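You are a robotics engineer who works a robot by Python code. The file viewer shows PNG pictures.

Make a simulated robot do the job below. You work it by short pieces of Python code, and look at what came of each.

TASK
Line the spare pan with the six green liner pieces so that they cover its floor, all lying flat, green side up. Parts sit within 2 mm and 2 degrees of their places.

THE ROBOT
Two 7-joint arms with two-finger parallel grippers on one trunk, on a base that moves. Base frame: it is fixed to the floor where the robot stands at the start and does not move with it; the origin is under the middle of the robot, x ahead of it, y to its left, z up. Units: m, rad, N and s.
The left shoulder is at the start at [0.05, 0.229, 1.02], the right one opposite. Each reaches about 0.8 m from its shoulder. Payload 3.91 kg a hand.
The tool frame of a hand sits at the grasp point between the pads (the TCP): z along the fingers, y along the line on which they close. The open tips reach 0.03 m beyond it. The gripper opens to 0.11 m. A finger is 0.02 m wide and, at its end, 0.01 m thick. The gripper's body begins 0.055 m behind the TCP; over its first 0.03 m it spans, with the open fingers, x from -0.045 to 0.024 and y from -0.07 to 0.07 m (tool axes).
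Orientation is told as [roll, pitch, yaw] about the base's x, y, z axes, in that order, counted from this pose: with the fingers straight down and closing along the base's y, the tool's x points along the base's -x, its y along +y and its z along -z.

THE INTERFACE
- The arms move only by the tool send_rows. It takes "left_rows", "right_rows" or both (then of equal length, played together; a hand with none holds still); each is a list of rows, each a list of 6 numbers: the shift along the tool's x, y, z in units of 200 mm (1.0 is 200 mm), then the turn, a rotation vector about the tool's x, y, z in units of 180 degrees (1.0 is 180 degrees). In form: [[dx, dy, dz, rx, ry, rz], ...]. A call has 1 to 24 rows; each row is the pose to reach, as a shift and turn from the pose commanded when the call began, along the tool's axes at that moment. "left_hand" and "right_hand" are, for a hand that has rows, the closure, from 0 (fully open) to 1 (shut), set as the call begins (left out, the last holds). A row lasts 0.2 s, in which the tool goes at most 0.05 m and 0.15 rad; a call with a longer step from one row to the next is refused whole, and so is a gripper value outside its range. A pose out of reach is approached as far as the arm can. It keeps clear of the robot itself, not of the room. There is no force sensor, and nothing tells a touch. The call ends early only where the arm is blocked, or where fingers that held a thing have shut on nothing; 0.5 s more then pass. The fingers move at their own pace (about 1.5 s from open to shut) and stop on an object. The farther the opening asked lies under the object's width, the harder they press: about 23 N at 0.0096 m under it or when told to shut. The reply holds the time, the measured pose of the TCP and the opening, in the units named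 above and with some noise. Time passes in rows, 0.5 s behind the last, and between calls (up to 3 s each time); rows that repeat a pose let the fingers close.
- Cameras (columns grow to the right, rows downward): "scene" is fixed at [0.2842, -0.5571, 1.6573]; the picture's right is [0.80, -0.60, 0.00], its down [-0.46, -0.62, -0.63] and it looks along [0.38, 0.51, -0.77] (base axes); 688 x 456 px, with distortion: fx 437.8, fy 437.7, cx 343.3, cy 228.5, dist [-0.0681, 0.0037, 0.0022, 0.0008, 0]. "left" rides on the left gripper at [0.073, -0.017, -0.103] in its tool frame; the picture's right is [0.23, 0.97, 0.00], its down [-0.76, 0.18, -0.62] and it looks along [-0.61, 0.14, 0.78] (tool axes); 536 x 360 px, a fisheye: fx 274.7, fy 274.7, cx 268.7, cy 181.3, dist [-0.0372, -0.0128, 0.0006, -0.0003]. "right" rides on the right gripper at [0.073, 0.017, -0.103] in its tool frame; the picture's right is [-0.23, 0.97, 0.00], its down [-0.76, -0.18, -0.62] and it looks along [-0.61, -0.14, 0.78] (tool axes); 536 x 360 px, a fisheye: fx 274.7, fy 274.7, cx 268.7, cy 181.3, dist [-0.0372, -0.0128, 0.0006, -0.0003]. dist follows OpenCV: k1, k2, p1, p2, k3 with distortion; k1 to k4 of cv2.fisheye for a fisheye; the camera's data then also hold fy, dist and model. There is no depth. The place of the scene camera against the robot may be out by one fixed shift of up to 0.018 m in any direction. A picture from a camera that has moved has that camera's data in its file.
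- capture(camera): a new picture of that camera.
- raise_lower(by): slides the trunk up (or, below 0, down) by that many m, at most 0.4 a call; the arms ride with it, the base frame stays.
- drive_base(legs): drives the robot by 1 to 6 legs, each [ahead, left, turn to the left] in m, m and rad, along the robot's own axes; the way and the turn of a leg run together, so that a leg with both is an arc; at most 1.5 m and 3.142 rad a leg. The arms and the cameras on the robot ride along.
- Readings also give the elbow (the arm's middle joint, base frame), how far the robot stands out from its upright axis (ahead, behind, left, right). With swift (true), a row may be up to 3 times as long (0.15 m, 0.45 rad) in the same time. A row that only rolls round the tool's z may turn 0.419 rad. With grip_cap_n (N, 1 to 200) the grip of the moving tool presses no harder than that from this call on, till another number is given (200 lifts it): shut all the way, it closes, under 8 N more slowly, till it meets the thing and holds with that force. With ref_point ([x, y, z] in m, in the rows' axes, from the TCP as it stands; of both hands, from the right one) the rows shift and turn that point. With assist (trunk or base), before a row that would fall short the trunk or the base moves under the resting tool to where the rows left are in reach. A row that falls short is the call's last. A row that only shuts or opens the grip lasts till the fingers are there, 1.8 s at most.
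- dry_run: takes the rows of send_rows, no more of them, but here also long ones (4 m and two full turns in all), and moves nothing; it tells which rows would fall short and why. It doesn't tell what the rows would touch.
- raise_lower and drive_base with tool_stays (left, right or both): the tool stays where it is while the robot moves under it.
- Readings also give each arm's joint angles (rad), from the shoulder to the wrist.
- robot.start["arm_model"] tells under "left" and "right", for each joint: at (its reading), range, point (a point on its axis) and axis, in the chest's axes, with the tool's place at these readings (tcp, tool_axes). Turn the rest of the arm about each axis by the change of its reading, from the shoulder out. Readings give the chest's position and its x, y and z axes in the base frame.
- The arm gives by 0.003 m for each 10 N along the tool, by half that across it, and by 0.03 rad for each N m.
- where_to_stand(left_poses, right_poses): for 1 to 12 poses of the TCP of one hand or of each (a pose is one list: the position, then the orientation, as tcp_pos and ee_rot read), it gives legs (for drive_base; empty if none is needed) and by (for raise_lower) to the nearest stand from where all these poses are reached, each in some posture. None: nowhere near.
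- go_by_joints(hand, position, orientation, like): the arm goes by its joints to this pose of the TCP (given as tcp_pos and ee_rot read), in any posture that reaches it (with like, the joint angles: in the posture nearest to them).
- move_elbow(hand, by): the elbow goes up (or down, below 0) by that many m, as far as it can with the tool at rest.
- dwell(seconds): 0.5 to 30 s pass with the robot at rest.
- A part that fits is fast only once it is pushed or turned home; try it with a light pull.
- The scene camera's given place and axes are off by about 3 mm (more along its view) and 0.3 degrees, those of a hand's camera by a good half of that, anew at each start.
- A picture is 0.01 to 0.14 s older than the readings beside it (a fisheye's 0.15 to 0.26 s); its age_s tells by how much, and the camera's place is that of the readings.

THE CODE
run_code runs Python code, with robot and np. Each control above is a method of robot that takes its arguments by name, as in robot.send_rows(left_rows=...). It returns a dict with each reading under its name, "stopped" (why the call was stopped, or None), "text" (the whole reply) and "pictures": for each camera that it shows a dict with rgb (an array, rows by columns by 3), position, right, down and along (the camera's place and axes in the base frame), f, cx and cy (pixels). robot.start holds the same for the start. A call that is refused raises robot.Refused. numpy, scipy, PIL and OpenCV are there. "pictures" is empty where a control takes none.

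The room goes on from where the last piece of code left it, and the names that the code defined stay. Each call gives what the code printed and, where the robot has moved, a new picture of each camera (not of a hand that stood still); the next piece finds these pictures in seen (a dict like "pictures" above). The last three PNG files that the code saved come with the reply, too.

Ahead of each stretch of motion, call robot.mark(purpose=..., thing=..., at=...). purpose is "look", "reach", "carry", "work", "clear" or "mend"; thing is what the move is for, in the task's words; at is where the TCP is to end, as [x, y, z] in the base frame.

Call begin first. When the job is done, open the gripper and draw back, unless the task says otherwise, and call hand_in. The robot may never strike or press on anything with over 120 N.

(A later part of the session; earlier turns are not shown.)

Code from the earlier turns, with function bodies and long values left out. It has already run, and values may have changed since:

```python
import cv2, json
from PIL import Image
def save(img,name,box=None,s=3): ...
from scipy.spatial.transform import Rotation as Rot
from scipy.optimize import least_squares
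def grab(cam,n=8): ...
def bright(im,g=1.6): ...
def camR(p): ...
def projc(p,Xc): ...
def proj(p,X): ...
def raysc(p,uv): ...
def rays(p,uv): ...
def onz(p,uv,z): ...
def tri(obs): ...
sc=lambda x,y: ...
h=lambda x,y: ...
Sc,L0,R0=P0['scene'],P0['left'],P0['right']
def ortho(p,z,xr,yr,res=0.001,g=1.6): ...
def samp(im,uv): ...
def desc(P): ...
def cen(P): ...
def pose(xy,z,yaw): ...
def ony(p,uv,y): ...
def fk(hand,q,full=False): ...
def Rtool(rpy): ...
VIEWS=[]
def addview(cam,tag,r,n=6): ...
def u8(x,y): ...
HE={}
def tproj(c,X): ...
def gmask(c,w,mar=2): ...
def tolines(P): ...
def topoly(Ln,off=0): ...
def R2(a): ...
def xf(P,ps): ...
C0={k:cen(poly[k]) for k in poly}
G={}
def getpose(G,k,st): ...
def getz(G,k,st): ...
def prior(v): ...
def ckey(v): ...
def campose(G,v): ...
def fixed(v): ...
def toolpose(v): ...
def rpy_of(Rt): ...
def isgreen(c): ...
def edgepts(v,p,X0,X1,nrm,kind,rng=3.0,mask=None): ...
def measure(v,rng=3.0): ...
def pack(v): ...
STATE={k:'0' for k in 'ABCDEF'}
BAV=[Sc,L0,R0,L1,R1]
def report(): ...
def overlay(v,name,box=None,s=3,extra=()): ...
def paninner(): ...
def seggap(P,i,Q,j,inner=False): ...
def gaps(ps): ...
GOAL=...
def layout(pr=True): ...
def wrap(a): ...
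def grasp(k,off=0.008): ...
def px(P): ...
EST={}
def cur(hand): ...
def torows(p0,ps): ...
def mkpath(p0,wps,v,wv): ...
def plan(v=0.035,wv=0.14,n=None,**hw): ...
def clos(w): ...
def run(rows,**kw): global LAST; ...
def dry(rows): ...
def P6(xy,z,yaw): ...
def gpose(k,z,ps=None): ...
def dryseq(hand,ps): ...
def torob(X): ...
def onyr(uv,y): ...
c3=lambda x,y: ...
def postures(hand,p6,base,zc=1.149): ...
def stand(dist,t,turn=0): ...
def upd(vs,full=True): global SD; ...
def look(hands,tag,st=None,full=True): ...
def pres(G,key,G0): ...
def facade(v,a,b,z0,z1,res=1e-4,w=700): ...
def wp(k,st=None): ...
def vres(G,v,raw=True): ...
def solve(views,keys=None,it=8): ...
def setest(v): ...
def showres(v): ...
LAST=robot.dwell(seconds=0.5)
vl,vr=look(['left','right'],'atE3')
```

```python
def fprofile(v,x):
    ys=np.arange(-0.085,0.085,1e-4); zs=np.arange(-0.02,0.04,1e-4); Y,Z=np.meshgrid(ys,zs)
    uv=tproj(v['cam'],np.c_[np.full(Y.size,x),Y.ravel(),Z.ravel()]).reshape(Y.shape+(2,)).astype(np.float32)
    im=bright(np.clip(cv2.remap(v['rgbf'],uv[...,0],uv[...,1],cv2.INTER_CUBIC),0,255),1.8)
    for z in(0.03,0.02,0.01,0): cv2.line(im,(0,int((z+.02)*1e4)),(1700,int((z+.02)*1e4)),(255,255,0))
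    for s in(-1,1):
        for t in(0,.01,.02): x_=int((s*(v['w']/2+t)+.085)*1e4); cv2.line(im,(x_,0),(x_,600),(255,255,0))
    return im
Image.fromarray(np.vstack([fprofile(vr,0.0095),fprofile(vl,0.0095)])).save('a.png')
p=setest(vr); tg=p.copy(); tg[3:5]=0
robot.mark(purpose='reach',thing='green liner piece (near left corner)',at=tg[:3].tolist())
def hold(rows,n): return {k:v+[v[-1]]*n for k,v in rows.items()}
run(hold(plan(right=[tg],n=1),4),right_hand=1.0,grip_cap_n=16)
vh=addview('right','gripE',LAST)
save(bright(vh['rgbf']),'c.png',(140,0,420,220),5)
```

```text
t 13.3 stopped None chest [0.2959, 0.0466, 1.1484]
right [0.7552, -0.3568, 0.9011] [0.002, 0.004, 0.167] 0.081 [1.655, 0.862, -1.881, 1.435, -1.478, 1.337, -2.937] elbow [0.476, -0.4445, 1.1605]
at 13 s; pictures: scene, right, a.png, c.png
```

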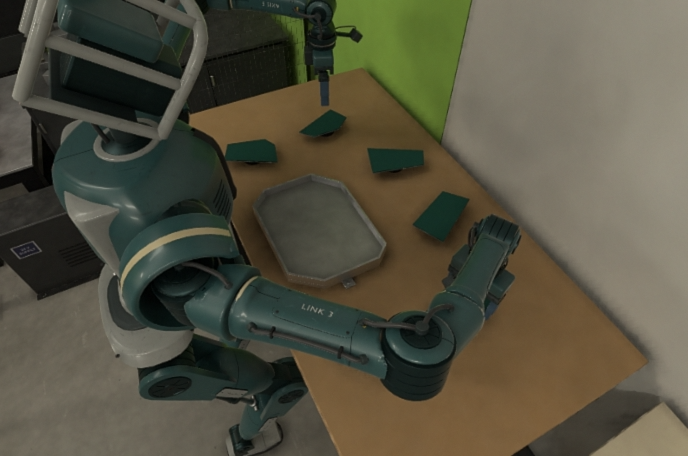

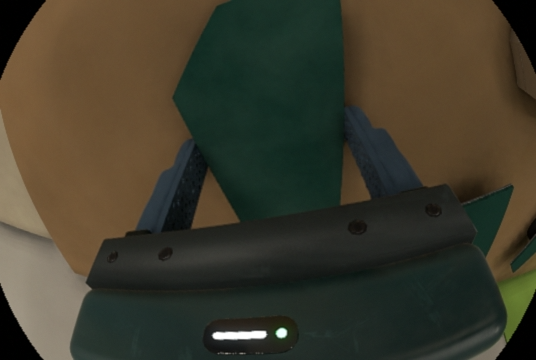

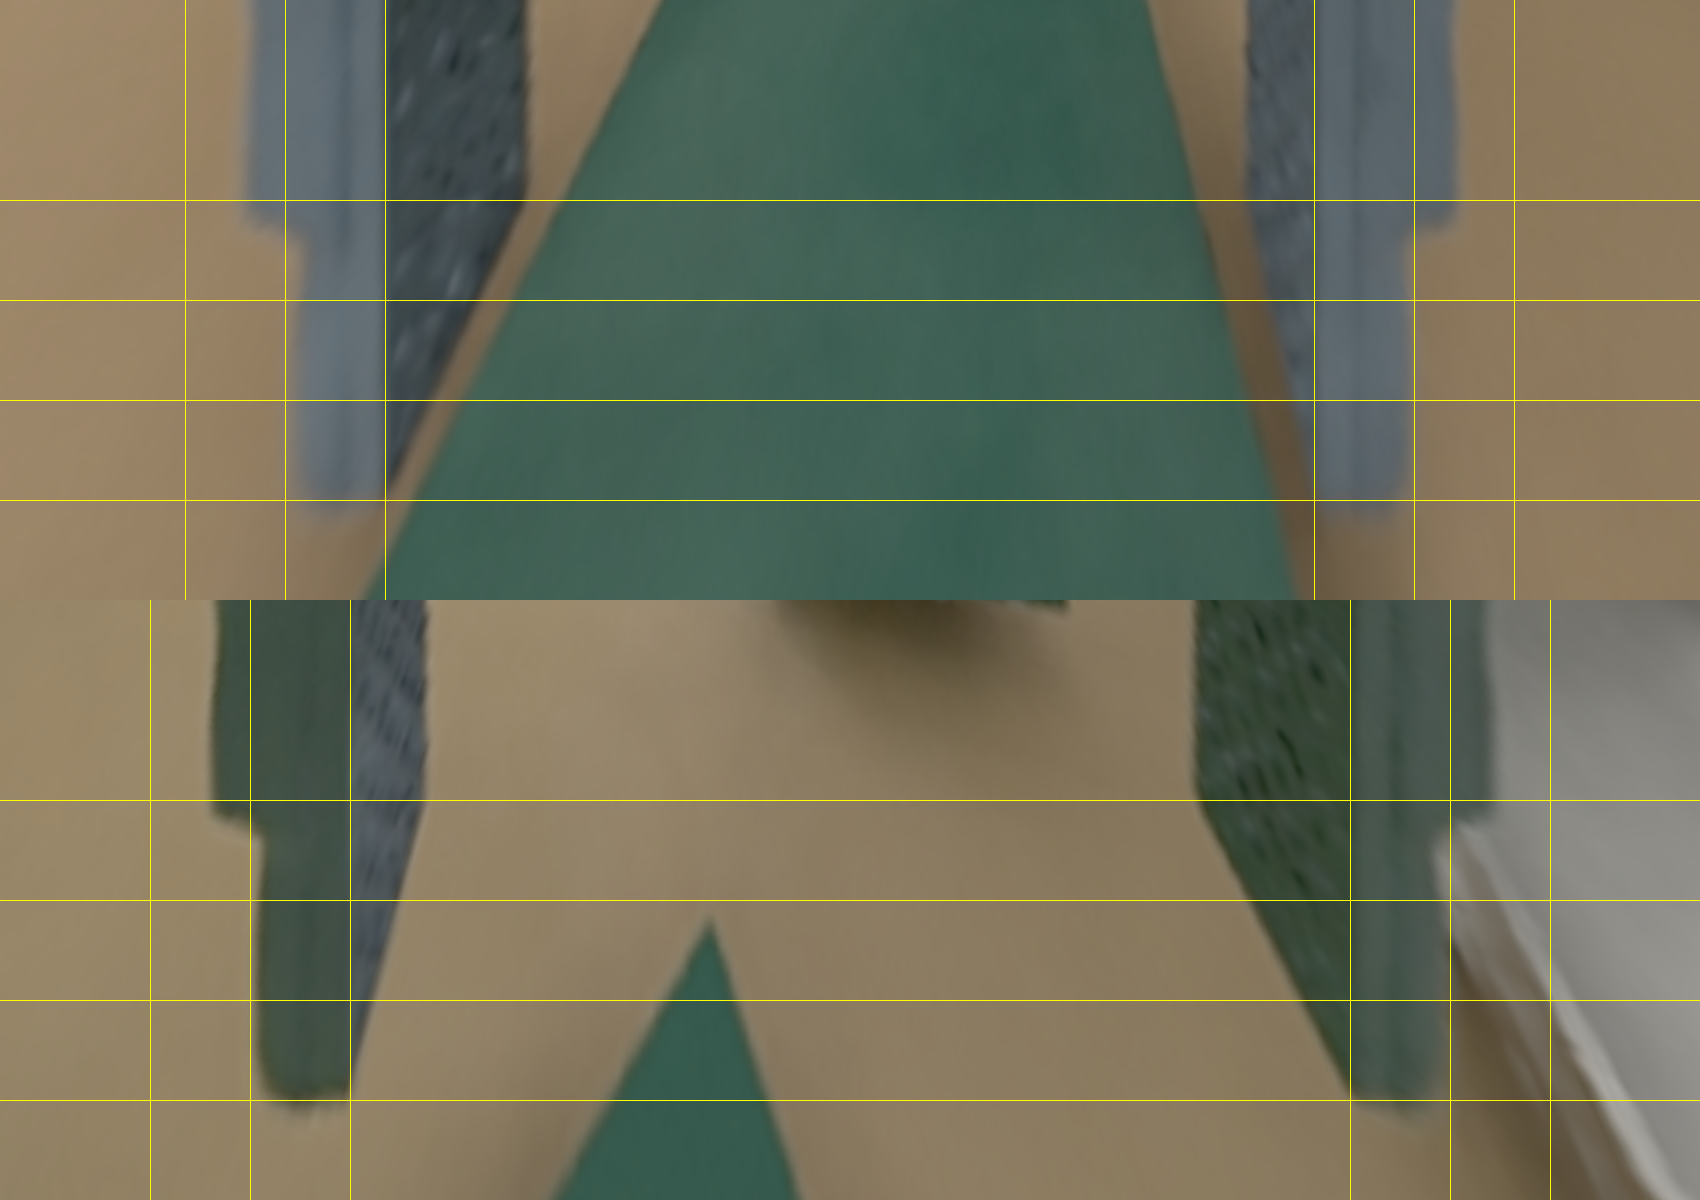

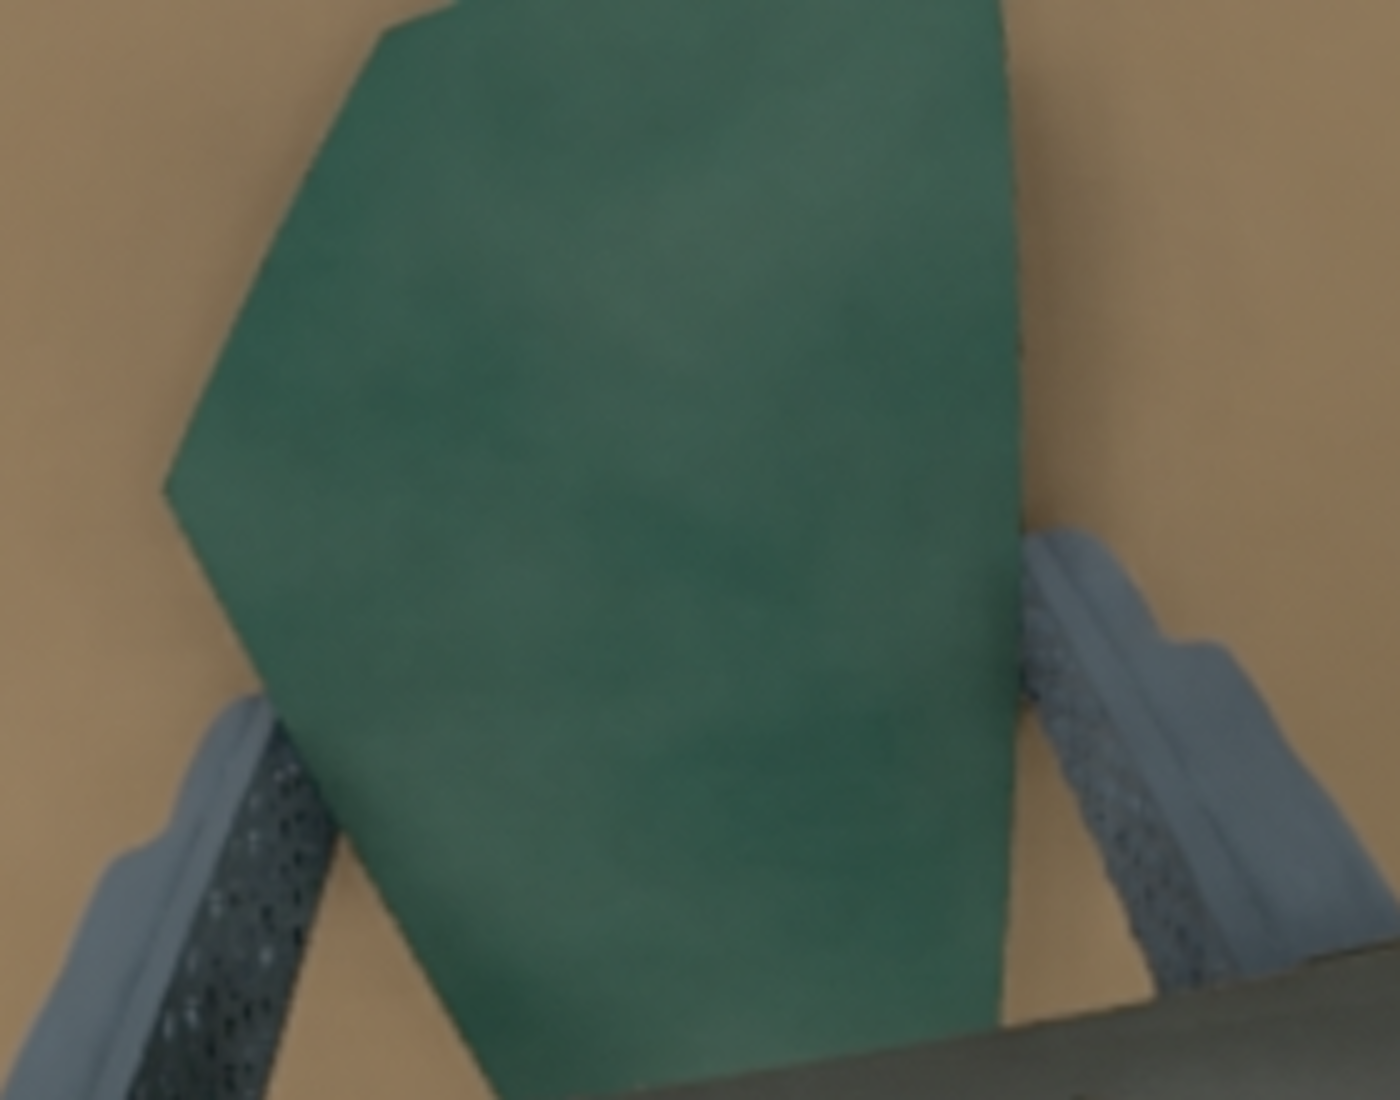

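```python
FL=np.diag([-1.,1,-1])
def heldinit(k,p6,ps=None,z=None):
    """plate pose in the upright hand frame (x ahead,y left,z up at yaw 0): x,y,z,roll,pitch,yaw"""
    ps=np.r_[C0[k],0] if ps is None else ps
    return np.r_[R2(-p6[5])@(ps[:2]-p6[:2]),(G['z','stand'][0] if z is None else z)-p6[2],0,0,ps[2]-p6[5]]
def heldfit(v,k,x0,pr=True):
    c=v['cam']; p=dict(v); p['position']=FL@HE[c][0]; p['right'],p['down'],p['along']=(FL@HE[c][1]).T
    Ln=G['sh',k]; P=np.c_[topoly(Ln),np.zeros(len(Ln))]; x=x0.copy(); m=gmask(c,v['w'],1)
    for rng in(5,2.5,1.5):
        R=Rot.from_euler('xyz',x[3:]).as_matrix(); Pw=P@R.T+x[:3]; O=[]
        for i in range(len(P)):
            e=edgepts(v,p,Pw[i],Pw[(i+1)%len(P)],R@[np.cos(Ln[i,0]),np.sin(Ln[i,0]),0],'plate',rng,m)
            if e is not None: O.append(np.c_[e,np.full(len(e),i)])
        O=np.concatenate(O); d=rays(p,O[:,:2]); L=Ln[O[:,4].astype(int)]
        def res(x):
            R=Rot.from_euler('xyz',x[3:]).as_matrix(); o=(p['position']-x[:3])@R; dd=d@R
            z=-G['tg',][0]*((dd[:,0]*np.cos(L[:,0])+dd[:,1]*np.sin(L[:,0]))<0)
            X=o+dd*((z-o[2])/dd[:,2])[:,None]
            return np.r_[((X[:,0]*np.cos(L[:,0])+X[:,1]*np.sin(L[:,0])-L[:,1])*O[:,2]-G['bias',c][0])*O[:,3]/0.15,(x-x0)/[.005,.005,.005,.05,.05,.05]]
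        s=least_squares(res,x,loss='cauchy',f_scale=2,x_scale=[1e-3]*3+[1e-2]*3); x=s.x
    if pr: print('held',k,(x[:3]*1000).round(2),np.degrees(x[3:]).round(2),'sd',(np.sqrt(np.diag(np.linalg.inv(s.jac.T@s.jac)))*1000).round(2),'edges',np.bincount(O[:,4].astype(int)),'mad',round(np.median(abs(s.fun[:-6]))*.15,3))
    Pw=P@Rot.from_euler('xyz',x[3:]).as_matrix().T+x[:3]
    X=np.concatenate([np.linspace(Pw[i],Pw[(i+1)%len(Pw)],20) for i in range(len(Pw))])
    mm=np.zeros((360,536),np.uint8); cv2.fillPoly(mm,[np.round(proj(p,X)).astype(np.int32)],1)
    v['mask']=gmask(c,v['w'])|cv2.dilate(mm,np.ones((5,5),np.uint8))
    return x
HX=heldfit(vh,'E',heldinit('E',cur('right')))
def wn(j): a=G['sh','pan'][j,0]; return np.array([np.cos(a),np.sin(a)])
layout()
gE=GOAL['E']+np.r_[-wn(7)*0.017-wn(5)*0.005,0]
robot.mark(purpose='carry',thing='green liner piece (near left corner)',at=gpose('E',0.888,gE)[:3].tolist())
tg=cur('right');tg[2]+=0.025
run(hold(plan(right=[tg],v=0.012),1))
vh=addview('right','liftE',LAST); HX=heldfit(vh,'E',HX)
```

```text
held E [-13.6    9.55 -24.85] [ 0.35 -0.17 -9.64] sd [ 0.17  0.19  0.27 13.14  3.11  0.69] edges [0 8 8 0 8] mad 0.024
wall gap, joint gap mm [1.1467 1.5363] rms 0.261
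A [ 0.6722 -0.0951] -74.94
B [ 0.5564 -0.0952] -39.75
C [0.6762 0.0238] -160.04
D [ 0.5861 -0.0339] 140.22
E [0.5793 0.0929] -114.69
F [0.6663 0.0974] 70.06
t 14.5 stopped None chest [0.296, 0.0462, 1.1484]
right [0.7556, -0.3587, 0.9274] [0.002, 0.006, 0.167] 0.081 [1.695, 0.873, -1.862, 1.449, -1.464, 1.391, -2.937] elbow [0.4734, -0.4502, 1.1714]
held E [-13.67   9.6  -25.06] [ 0.04 -0.38 -9.63] sd [ 0.16  0.19  0.26 13.21  3.1   0.69] edges [0 8 8 0 8] mad 0.023
at 15 s; pictures: scene, right
```

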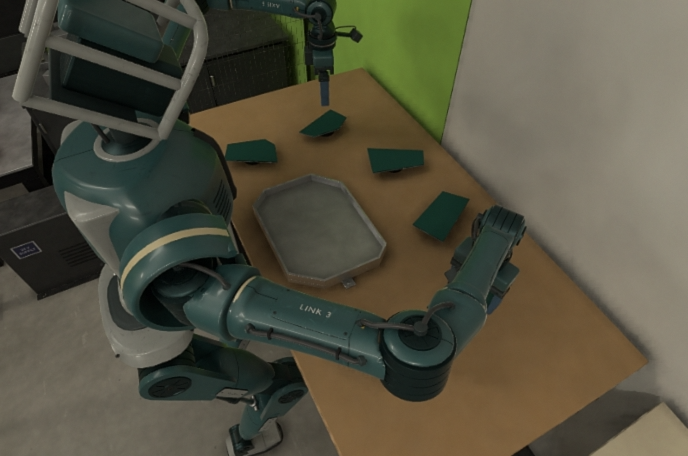

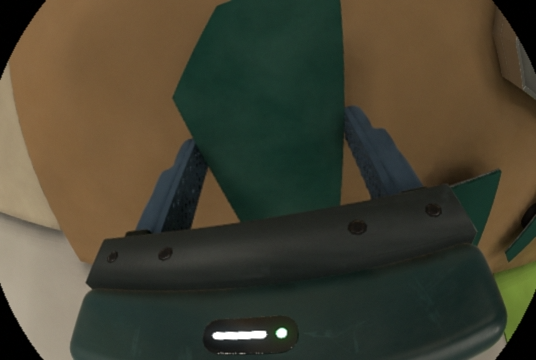

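```python
def cur(hand):
    p=EST[hand].copy() if hand in EST else np.r_[LAST[hand+'_tcp_pos'],LAST[hand+'_ee_rot']].astype(float)
    p[3:5]=0; return p
def handfor(hx,ps,z):
    yaw=ps[2]-hx[5]; return P6(ps[:2]-R2(yaw)@hx[:2],z,yaw)
del STATE['E']
tg=handfor(HX,gE,0.918); p=cur('right'); mid=(p+tg)/2; mid[2]=0.955
rows=plan(right=[mid,tg],v=0.035,wv=0.13); print(len(rows['right_rows'])); dry(rows)
run(hold(rows,2))
def lookheld(c,k,tag,full=True):
    global HX
    v=addview(c,tag,LAST); v['st']=dict(STATE); HX=heldfit(v,k,HX); BAV.append(v); upd([v],full)
    p=setest(v); print('tool by vision',p,'corr',(G[ckey(v)]*1000).round(1))
    Rh=Rot.from_euler('xyz',p[3:]); W=np.r_[p[:3]+Rh.apply(HX[:3]),(Rh*Rot.from_euler('xyz',HX[3:])).as_euler('xyz')]
    print('plate',W[:3],np.degrees(W[3:]),'to goal mm/deg',((W[:2]-GOAL[k][:2])*1000).round(2),np.degrees(wrap(W[5]-GOAL[k][2])).round(2))
    return v,W
vr,W=lookheld('right','E','overE'); report(); layout()
overlay(vr,'a.png',(0,0,536,280),3)
```

```text
17
every row is in reach
t 18.5 stopped None chest [0.2959, 0.0462, 1.1479]
right [0.5823, 0.0752, 0.9179] [-0.002, 0.001, -1.836] 0.081 [1.77, -0.051, -1.847, 1.908, -1.466, 1.237, 0.424] elbow [0.6091, -0.209, 1.2031]
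held E [-13.65   9.57 -24.95] [-0.07 -0.27 -9.66] sd [ 0.34  0.37  0.34 48.89 10.87  3.29] edges [0 8 1 0 8] mad 0.024
tool by vision [ 0.5836  0.0768  0.9178  0.0008  0.0025 -1.8333] corr [ 0.8  1.6  0.1  0.7 -3.   2.6]
plate [0.5964 0.0875 0.8929] [  -0.0504   -0.1227 -114.6984] to goal mm/deg [17.13 -5.36] -0.01
('z', 'stand') [0.877] [0.0004]
('z', 'rim') [0.8785] [0.0004]
('z', 'in') [0.866] None
('tw',) [0.0054] [0.0002]
('bias', 'scene') [0.0217] [0.0571]
('bias', 'left') [0.1751] [0.0674]
('bias', 'right') [0.1119] [0.0658]
('bias', 'pan') [-0.0778] [0.0716]
scene start 176 mad px 0.08 [-3.  -8.5 -1.4 -1.8 -3.9  2.9]
left start 80 mad px 0.07 [ 0.3 -0.2 -0.3  2.4  0.2  1.7]
right start 55 mad px 0.14 [ 0.8 -0.1 -0.7 -0.  -0.5 -0.5]
left stand1 121 mad px 0.08 [-1.1 -0.5  0.3  3.  -0.5  1.6]
right stand1 131 mad px 0.07 [-0.3  0.2  0.8  2.   2.   1.8]
left stand2 114 mad px 0.07 [-0.8 -0.9 -0.1  2.3  0.2  2.4]
right stand2 128 mad px 0.08 [-0.1  1.1  0.5  1.7  1.9  1.9]
right hoverE 62 mad px 0.06 [  0.5   0.2   0.1   0.6   1.7 -10.1]
left atE3 99 mad px 0.08 [ 0.4 -0.6 -1.3 -0.4  0.   0.7]
right atE3 39 mad px 0.03 [-0.2 -0.5  0.6 -2.4  0.1  2.2]
right overE 38 mad px 0.05 [ 0.8  1.6  0.1  0.7 -3.   2.6]
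A len [144.1  69.7  38.9 103.9  63.8] ang [ 95.4  75.2 140.2 129.9  99.3] dir [ -39.6   65.2  105.   155.1 -124.2] area 106.1
B len [ 46.5  77.   56.8  61.8 137. ] ang [ 74.6 130.  139.9 105.3  90.2] dir [ -59.6   -9.7   30.4  105.2 -165. ] area 83.3
C len [ 96.1 139.5  55.1 152.9] ang [ 80.1  83.4 109.2  87.3] dir [-119.5  -22.8   47.9  140.7] area 108.6
D len [ 81.1 155.9  69.1 136.1] ang [ 90.4  84.3  79.7 105.6] dir [ -75.3   20.4  120.7 -164.9] area 108.2
E len [ 56.8  52.7  96.   67.2 144.8] ang [ 78.5 138.3 131.1 100.   92.1] dir [ -75.3  -33.5   15.4   95.4 -176.7] area 104.8
F len [140.7  10.9  80.6  66.5  88.2] ang [ 71.6  93.  141.  132.6 101.8] dir [-73.   14.   52.9 100.3 178.6] area 85.0
pan len [ 82.7 134.1  43.6 219.9  86.2 128.9  58.2 220.3] ang [130.  140.1 140.2 129.8 137.5 132.6 139.  130.9] dir [ -49.5   -9.6   30.2   80.4  123.   170.3 -148.6  -99.5] area 671.1
wall gap, joint gap mm [1.2105 1.5203] rms 0.27
A [ 0.6727 -0.0953] -74.93
B [ 0.5571 -0.0952] -39.7
C [0.6756 0.0229] -160.04
D [ 0.5856 -0.0341] 140.28
E [0.5791 0.0922] -114.71
F [0.6659 0.097 ] 70.05
at 18 s; pictures: scene, right, a.png
```

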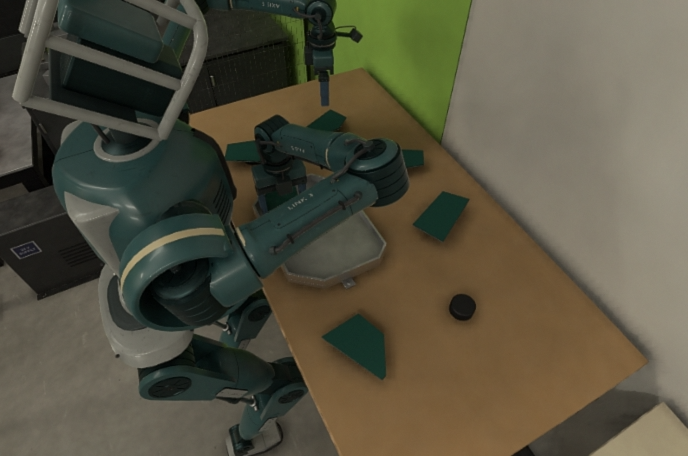

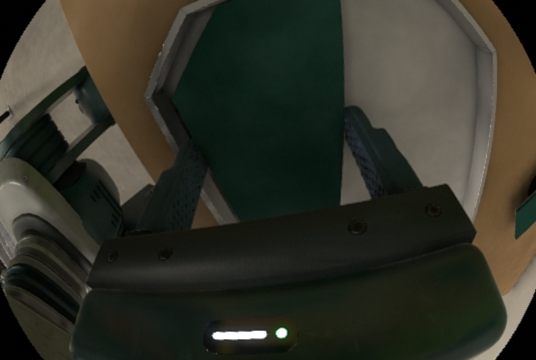

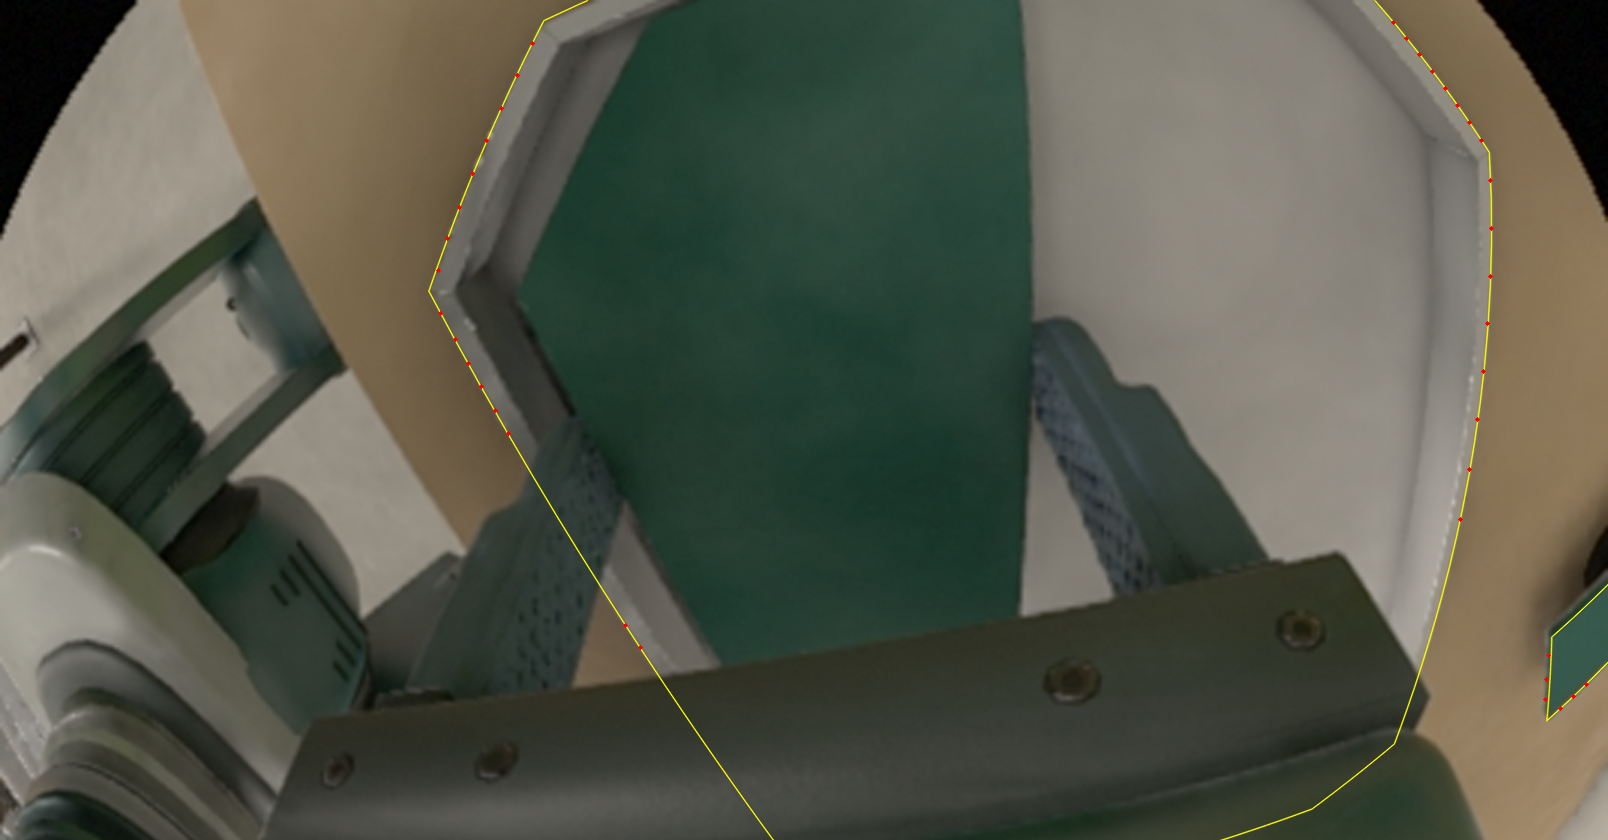

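```python
Pi=topoly(G['sh','pan'],-0.005)+C0['pan']
ims=[facade(vr,Pi[3],Pi[4],0.846,0.886),facade(vr,Pi[4],Pi[5],0.846,0.886),facade(vr,Pi[7],Pi[0],0.846,0.886),facade(vl,Pi[0],Pi[1],0.846,0.886)]
Image.fromarray(np.vstack([np.hstack(ims[i:i+2]) for i in(0,2)])).save('b.png')
def across(v,j,z,s0=0.1,s1=0.9,lo=-0.012,hi=0.004):
    Po=wp('pan'); a,b=Po[j],Po[(j+1)%8]; o=np.arange(lo,hi,0.0005); s=np.linspace(s0,s1,40)
    X=(a+s[:,None]*(b-a))[:,None]+o[None,:,None]*wn(j); uv=proj(fixed(v),np.c_[X.reshape(-1,2),np.full(X.size//2,z)]).reshape(X.shape)
    return o,samp(v['rgbf'],uv).mean(0)
for j,s0,s1 in((6,.3,.9),(7,.02,.12),(4,.1,.5)):
    o,c=across(vr,j,G['z','rim'][0],s0,s1,-0.009,0.003); print((o*1000).round(1)); print(c[:,2].round())
```

```text
[-9.  -8.5 -8.  -7.5 -7.  -6.5 -6.  -5.5 -5.  -4.5 -4.  -3.5 -3.  -2.5 -2.  -1.5 -1.  -0.5  0.   0.5  1.   1.5  2.   2.5]
[30. 34. 36. 37. 38. 39. 39. 41. 47. 57. 61. 61. 60. 59. 59. 58. 57. 53. 42. 31. 26. 26. 27. 28.]
[-9.  -8.5 -8.  -7.5 -7.  -6.5 -6.  -5.5 -5.  -4.5 -4.  -3.5 -3.  -2.5 -2.  -1.5 -1.  -0.5  0.   0.5  1.   1.5  2.   2.5]
[17. 17. 17. 17. 16. 16. 18. 25. 38. 49. 54. 55. 54. 54. 54. 53. 51. 46. 39. 32. 28. 26. 26. 26.]
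[-9.  -8.5 -8.  -7.5 -7.  -6.5 -6.  -5.5 -5.  -4.5 -4.  -3.5 -3.  -2.5 -2.  -1.5 -1.  -0.5  0.   0.5  1.   1.5  2.   2.5]
[62. 62. 62. 62. 62. 62. 62. 65. 72. 80. 85. 85. 85. 85. 85. 84. 81. 71. 56. 43. 36. 34. 34. 35.]
at 18 s; pictures: b.png
```

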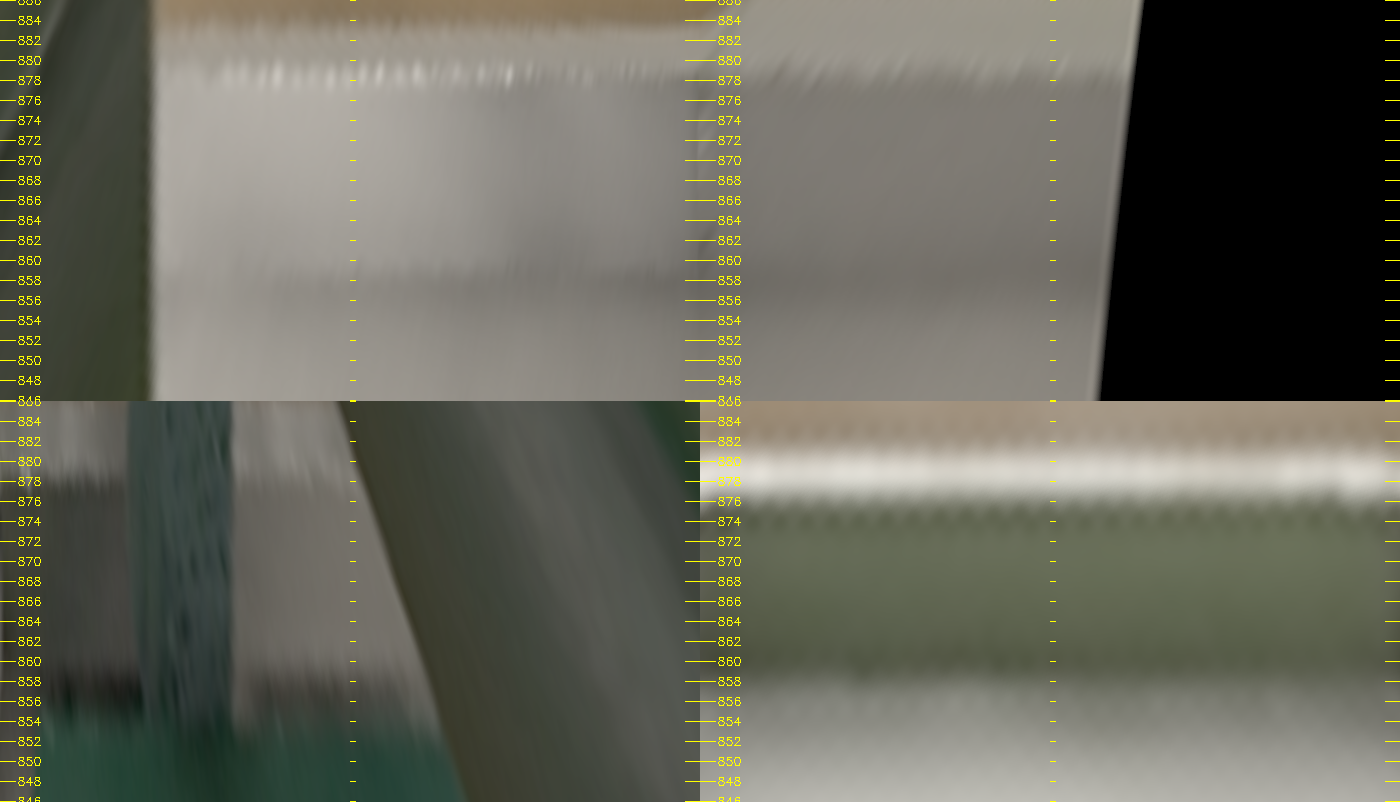

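```python
_pres=pres
def pres(G,key,G0):
    if key==('tw',): return (G[key]-0.005)/0.00003
    return _pres(G,key,G0)
G['z','in'][0]=G['z','rim'][0]-0.014
SD=solve(BAV); layout(); setest(vr)
gE=GOAL['E']+np.r_[-wn(7)*0.0165-wn(5)*0.003,0]
tg=handfor(HX,gE,G['z','in'][0]-HX[2]-0.0003); print(tg)
run(hold(plan(right=[tg],v=0.009),2))
vr,W=lookheld('right','E','downE',False)
save(bright(vr['rgbf']),'c.png',(140,0,420,220),5)
```

```text
wall gap, joint gap mm [1.4498 1.5769] rms 0.268
A [ 0.6728 -0.0953] -74.94
B [ 0.5572 -0.0951] -39.71
C [0.6755 0.0228] -160.04
D [ 0.5855 -0.034 ] 140.27
E [0.579  0.0922] -114.72
F [0.666  0.0969] 70.04
[ 0.582   0.0758  0.8891  0.      0.     -1.8337]
t 19.9 stopped None chest [0.2957, 0.0463, 1.148]
right [0.5802, 0.0736, 0.8931] [0.0, 0.001, -1.836] 0.081 [1.726, -0.065, -1.901, 1.899, -1.527, 1.199, 0.442] elbow [0.6117, -0.2065, 1.1883]
held E [-13.72   9.69 -24.75] [-0.66 -0.27 -9.67] sd [ 0.18  0.2   0.26 14.16  3.23  0.72] edges [0 8 8 0 8] mad 0.034
tool by vision [ 0.5821  0.075   0.8914  0.0027  0.0047 -1.8326] corr [ 1.3  1.2 -1.4  2.8 -3.6  3.4]
plate [0.5951 0.0858 0.8667] [  -0.5527    0.0224 -114.6702] to goal mm/deg [16.07 -6.3 ] 0.05
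at 20 s; pictures: scene, right, c.png
```

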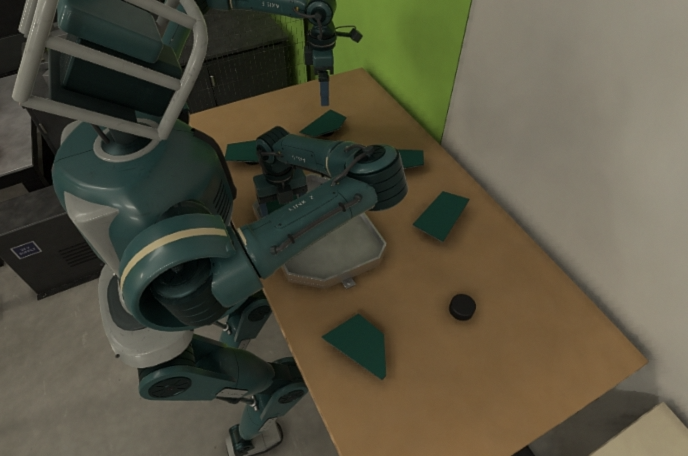

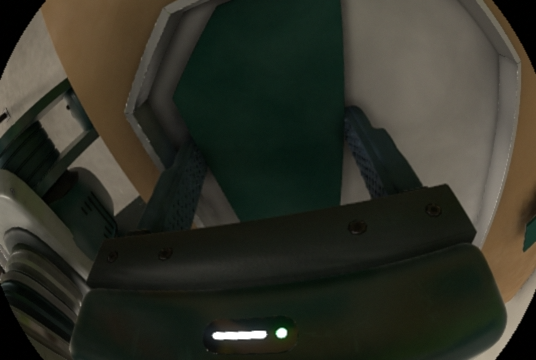

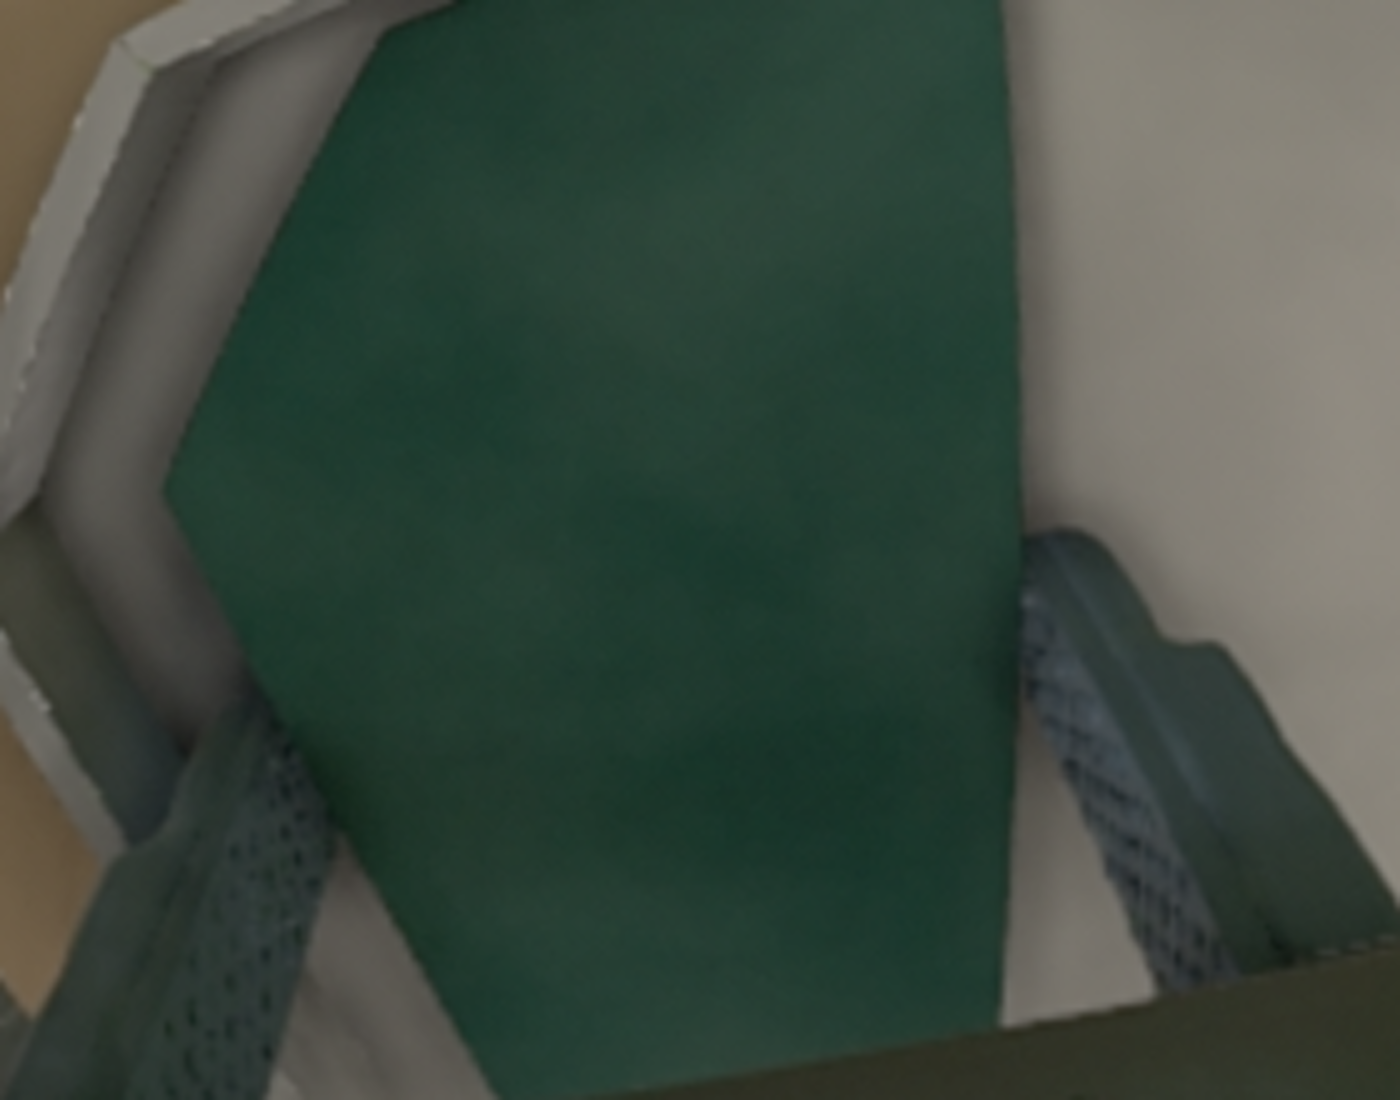

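```python
def fkw(v):
    P_,R_=fk(v['cam'],v['q']); A=v['chaxes'].T; return np.r_[v['chest']+A@P_,rpy_of(A@R_)]
for v in VIEWS:
    if v['cam']=='right' and 'q' in v: print(v['tag'],v['tcp'],fkw(v),toolpose(v)[0] if ckey(v) in G else '', v['position']-Rtool(v['rpy'])@np.array([0.072,0.0166,-0.1028]))
overlay(vr,'a.png',(0,0,536,280),3,[(paninner(),0.8585)]); showres(vr)
v=addview('left','downE',LAST); save(bright(v['rgbf']),'b.png',(360,80,536,260),7)
```

```text
raised [ 0.3174 -0.1525  1.1695] [ 0.3175 -0.1522  1.1688 -0.0013  0.0005  0.0009]  [ 0.3177 -0.1521  1.169 ]
stand1 [ 0.5119 -0.1273  1.1698] [ 0.5112 -0.126   1.1697 -0.0006  0.0008 -0.1812] [ 0.5114 -0.1268  1.1704] [ 0.5115 -0.1282  1.1711]
stand2 [ 0.5818 -0.1608  1.1704] [ 0.5813 -0.1608  1.1694 -0.0003  0.0008 -0.1812] [ 0.5815 -0.1594  1.1708] [ 0.5804 -0.1614  1.1698]
hoverE [ 0.7529 -0.3577  0.9438] [ 0.7533 -0.3584  0.9438  0.0007  0.0045  0.1676] [ 0.7531 -0.3582  0.9438] [ 0.7533 -0.3585  0.9441]
atE [ 0.7543 -0.3579  0.9   ] [ 0.7546 -0.3585  0.9017  0.0008 -0.0081  0.1661] [ 0.755  -0.3584  0.9038] [ 0.7555 -0.3577  0.9022]
atE2 [ 0.7543 -0.3579  0.9   ] [ 0.7546 -0.3585  0.9017  0.0008 -0.0081  0.1661] [ 0.755  -0.3584  0.9037] [ 0.7555 -0.3577  0.9022]
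atE3 [ 0.7547 -0.357   0.9007] [ 0.7543 -0.3578  0.9017  0.0012 -0.008   0.168 ] [ 0.7545 -0.3575  0.9013] [ 0.7539 -0.3591  0.9031]
gripE [ 0.7552 -0.3568  0.9011] [ 0.7546 -0.3579  0.9023  0.0022  0.0028  0.1668]  [ 0.7537 -0.3574  0.9028]
liftE [ 0.7556 -0.3587  0.9274] [ 0.7538 -0.3588  0.9263  0.0016  0.0047  0.1679]  [ 0.7547 -0.3579  0.9258]
overE [0.5823 0.0752 0.9179] [ 0.5816  0.0751  0.9175 -0.0041 -0.0008 -1.8344] [0.5836 0.0766 0.9178] [0.5828 0.075  0.9182]
downE [0.5802 0.0736 0.8931] [ 0.5809  0.0744  0.8915 -0.0014  0.0008 -1.8357] [0.5821 0.075  0.8914] [0.5817 0.0746 0.8913]
('D', '0', 'plate') 0 [0.19 0.31 0.19]
('D', '0', 'plate') 1 [0.]
('pan', '0', 'out') 3 [ 0.02  0.06  0.    0.03 -0.01 -0.03  0.05 -0.05]
('pan', '0', 'out') 6 [ 0.06  0.2  -0.   -0.07 -0.24 -0.13 -0.04  0.21]
('pan', '0', 'out') 7 [-0.01  0.04  0.03]
at 20 s; pictures: a.png, b.png
```

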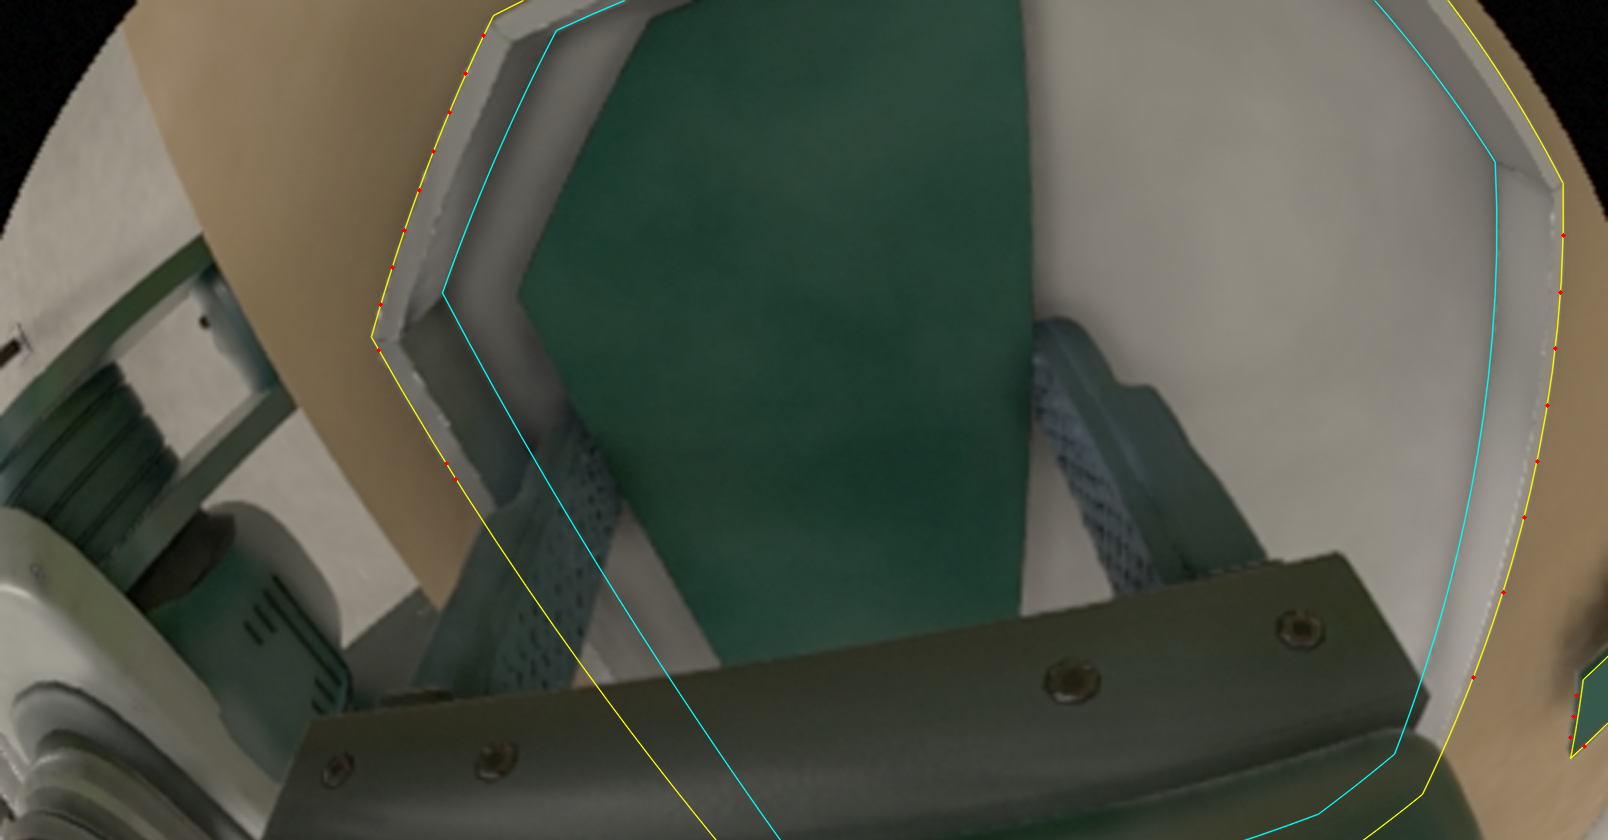

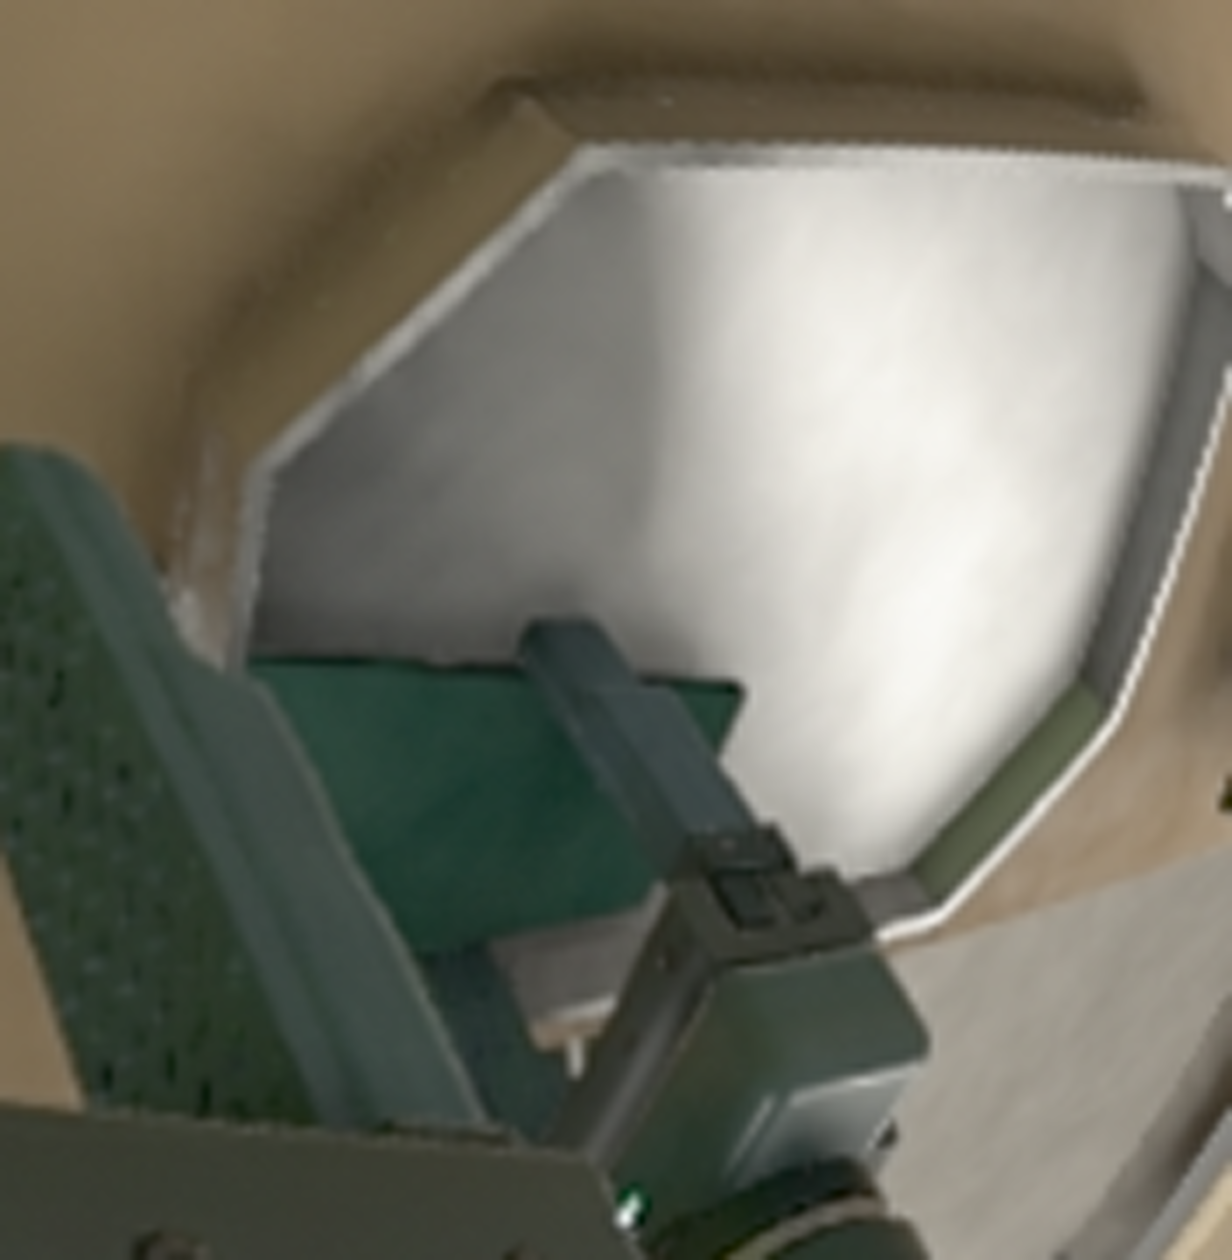

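```python
def readpose(r,c):
    P_,R_=fk(c,r[c+'_joint angles']); A=np.array(r['chest axes']).T
    a=np.r_[np.array(r['chest position'])+A@P_,rpy_of(A@R_)]; b=np.r_[r[c+'_tcp_pos'],r[c+'_ee_rot']]; b[5]=a[5]+wrap(b[5]-a[5])
    return 0.7*a+0.3*b
def prior(v):
    if v['cam']=='scene': return Sc['position'],camR(Sc)
    b=np.r_[v['tcp'],v['rpy']]
    if 'q' in v: a=fkw(v); b[5]=a[5]+wrap(b[5]-a[5]); b=0.7*a+0.3*b
    Rt=Rtool(b[3:]); return b[:3]+Rt@HE[v['cam']][0],Rt@HE[v['cam']][1]
CMD={}
CMD['right']=tg.copy()
def cur(hand):
    p=EST[hand].copy() if hand in EST else CMD[hand].copy() if hand in CMD else readpose(LAST,hand)
    p[3:5]=0; return p
def go(pre=0,post=2,v=0.035,wv=0.14,n=None,kw={},**hw):
    rows=plan(v=v,wv=wv,n=n,**hw); rows={k:[[0.]*6]*pre+x+[x[-1]]*post for k,x in rows.items()}
    run(rows,**kw)
    for hd,w in hw.items():
        CMD[hd]=np.array(w[-1],float); e=readpose(LAST,hd)-CMD[hd]; e[5]=wrap(e[5]); print(' ',hd,'read-cmd',(e*1000).round(1))
EST.clear()
robot.mark(purpose='work',thing='green liner piece (near left corner)',at=handfor(HX,GOAL['E'],0.894)[:3].tolist())
tg=cur('right');tg[2]=0.9005
go(right=[tg],pre=2,v=0.007,kw=dict(right_hand=clos(0.087)))
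def setin(k,tag,ps): G['ps',k,tag]=np.array(ps,float); STATE[k]=tag
def togoal(k,st=None):
    ps=getpose(G,k,st or STATE[k]); c=cen(topoly(G['sh',k]))[None]; P=topoly(G['sh',k])
    d=(xf(c,ps)-xf(c,GOAL[k]))[0]*1000
    print(k,'off goal mm',d.round(2),'|%.2f|'%np.linalg.norm(d),'deg %.2f'%np.degrees(wrap(ps[2]-GOAL[k][2])),'max corner %.2f'%(np.linalg.norm(xf(P,ps)-xf(P,GOAL[k]),axis=1).max()*1000))
def lookin(c,k,tag,ps,full=False,freez=False):
    global SD
    setin(k,tag,ps); v=addview(c,tag,LAST); v['st']=dict(STATE); BAV.append(v)
    for rng in(5,3,1.5):
        measure(v,rng); sd=solve([v],[ckey(v),('ps',k,tag)]+([('z','in')] if freez else []))
    if full: SD=solve(BAV)
    t,Rt=toolpose(v); print('tool by vision',t,rpy_of(Rt),'corr',(G[ckey(v)]*1000).round(1),'z in',G['z','in'],'sd',(sd['ps',k,tag]*1000).round(2)); togoal(k)
    return v
G['z','in'][0]=0.8658
vr=lookin('right','E','relE',W[[0,1,5]],freez=True)
overlay(vr,'a.png',(0,0,536,280),3,[(paninner(),0.8585)])
```

```text
t 21.9 stopped None chest [0.2959, 0.0463, 1.1479]
right [0.5809, 0.0743, 0.9013] [0.0, 0.001, -1.836] 0.0869 [1.742, -0.058, -1.881, 1.909, -1.51, 1.215, 0.442] elbow [0.6081, -0.2062, 1.1958]
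  right read-cmd [-1.3 -1.9  0.5  0.5 -0.1 -2.3]
tool by vision [0.5817 0.0749 0.9008] [ 0.0019  0.0024 -1.8329] corr [ 0.7  0.9  0.   2.  -2.   3.1] z in [0.8642] sd [0.08 0.06 1.07]
E off goal mm [17.02 -5.99] |18.04| deg 0.09 max corner 18.15
at 22 s; pictures: scene, right, a.png
```

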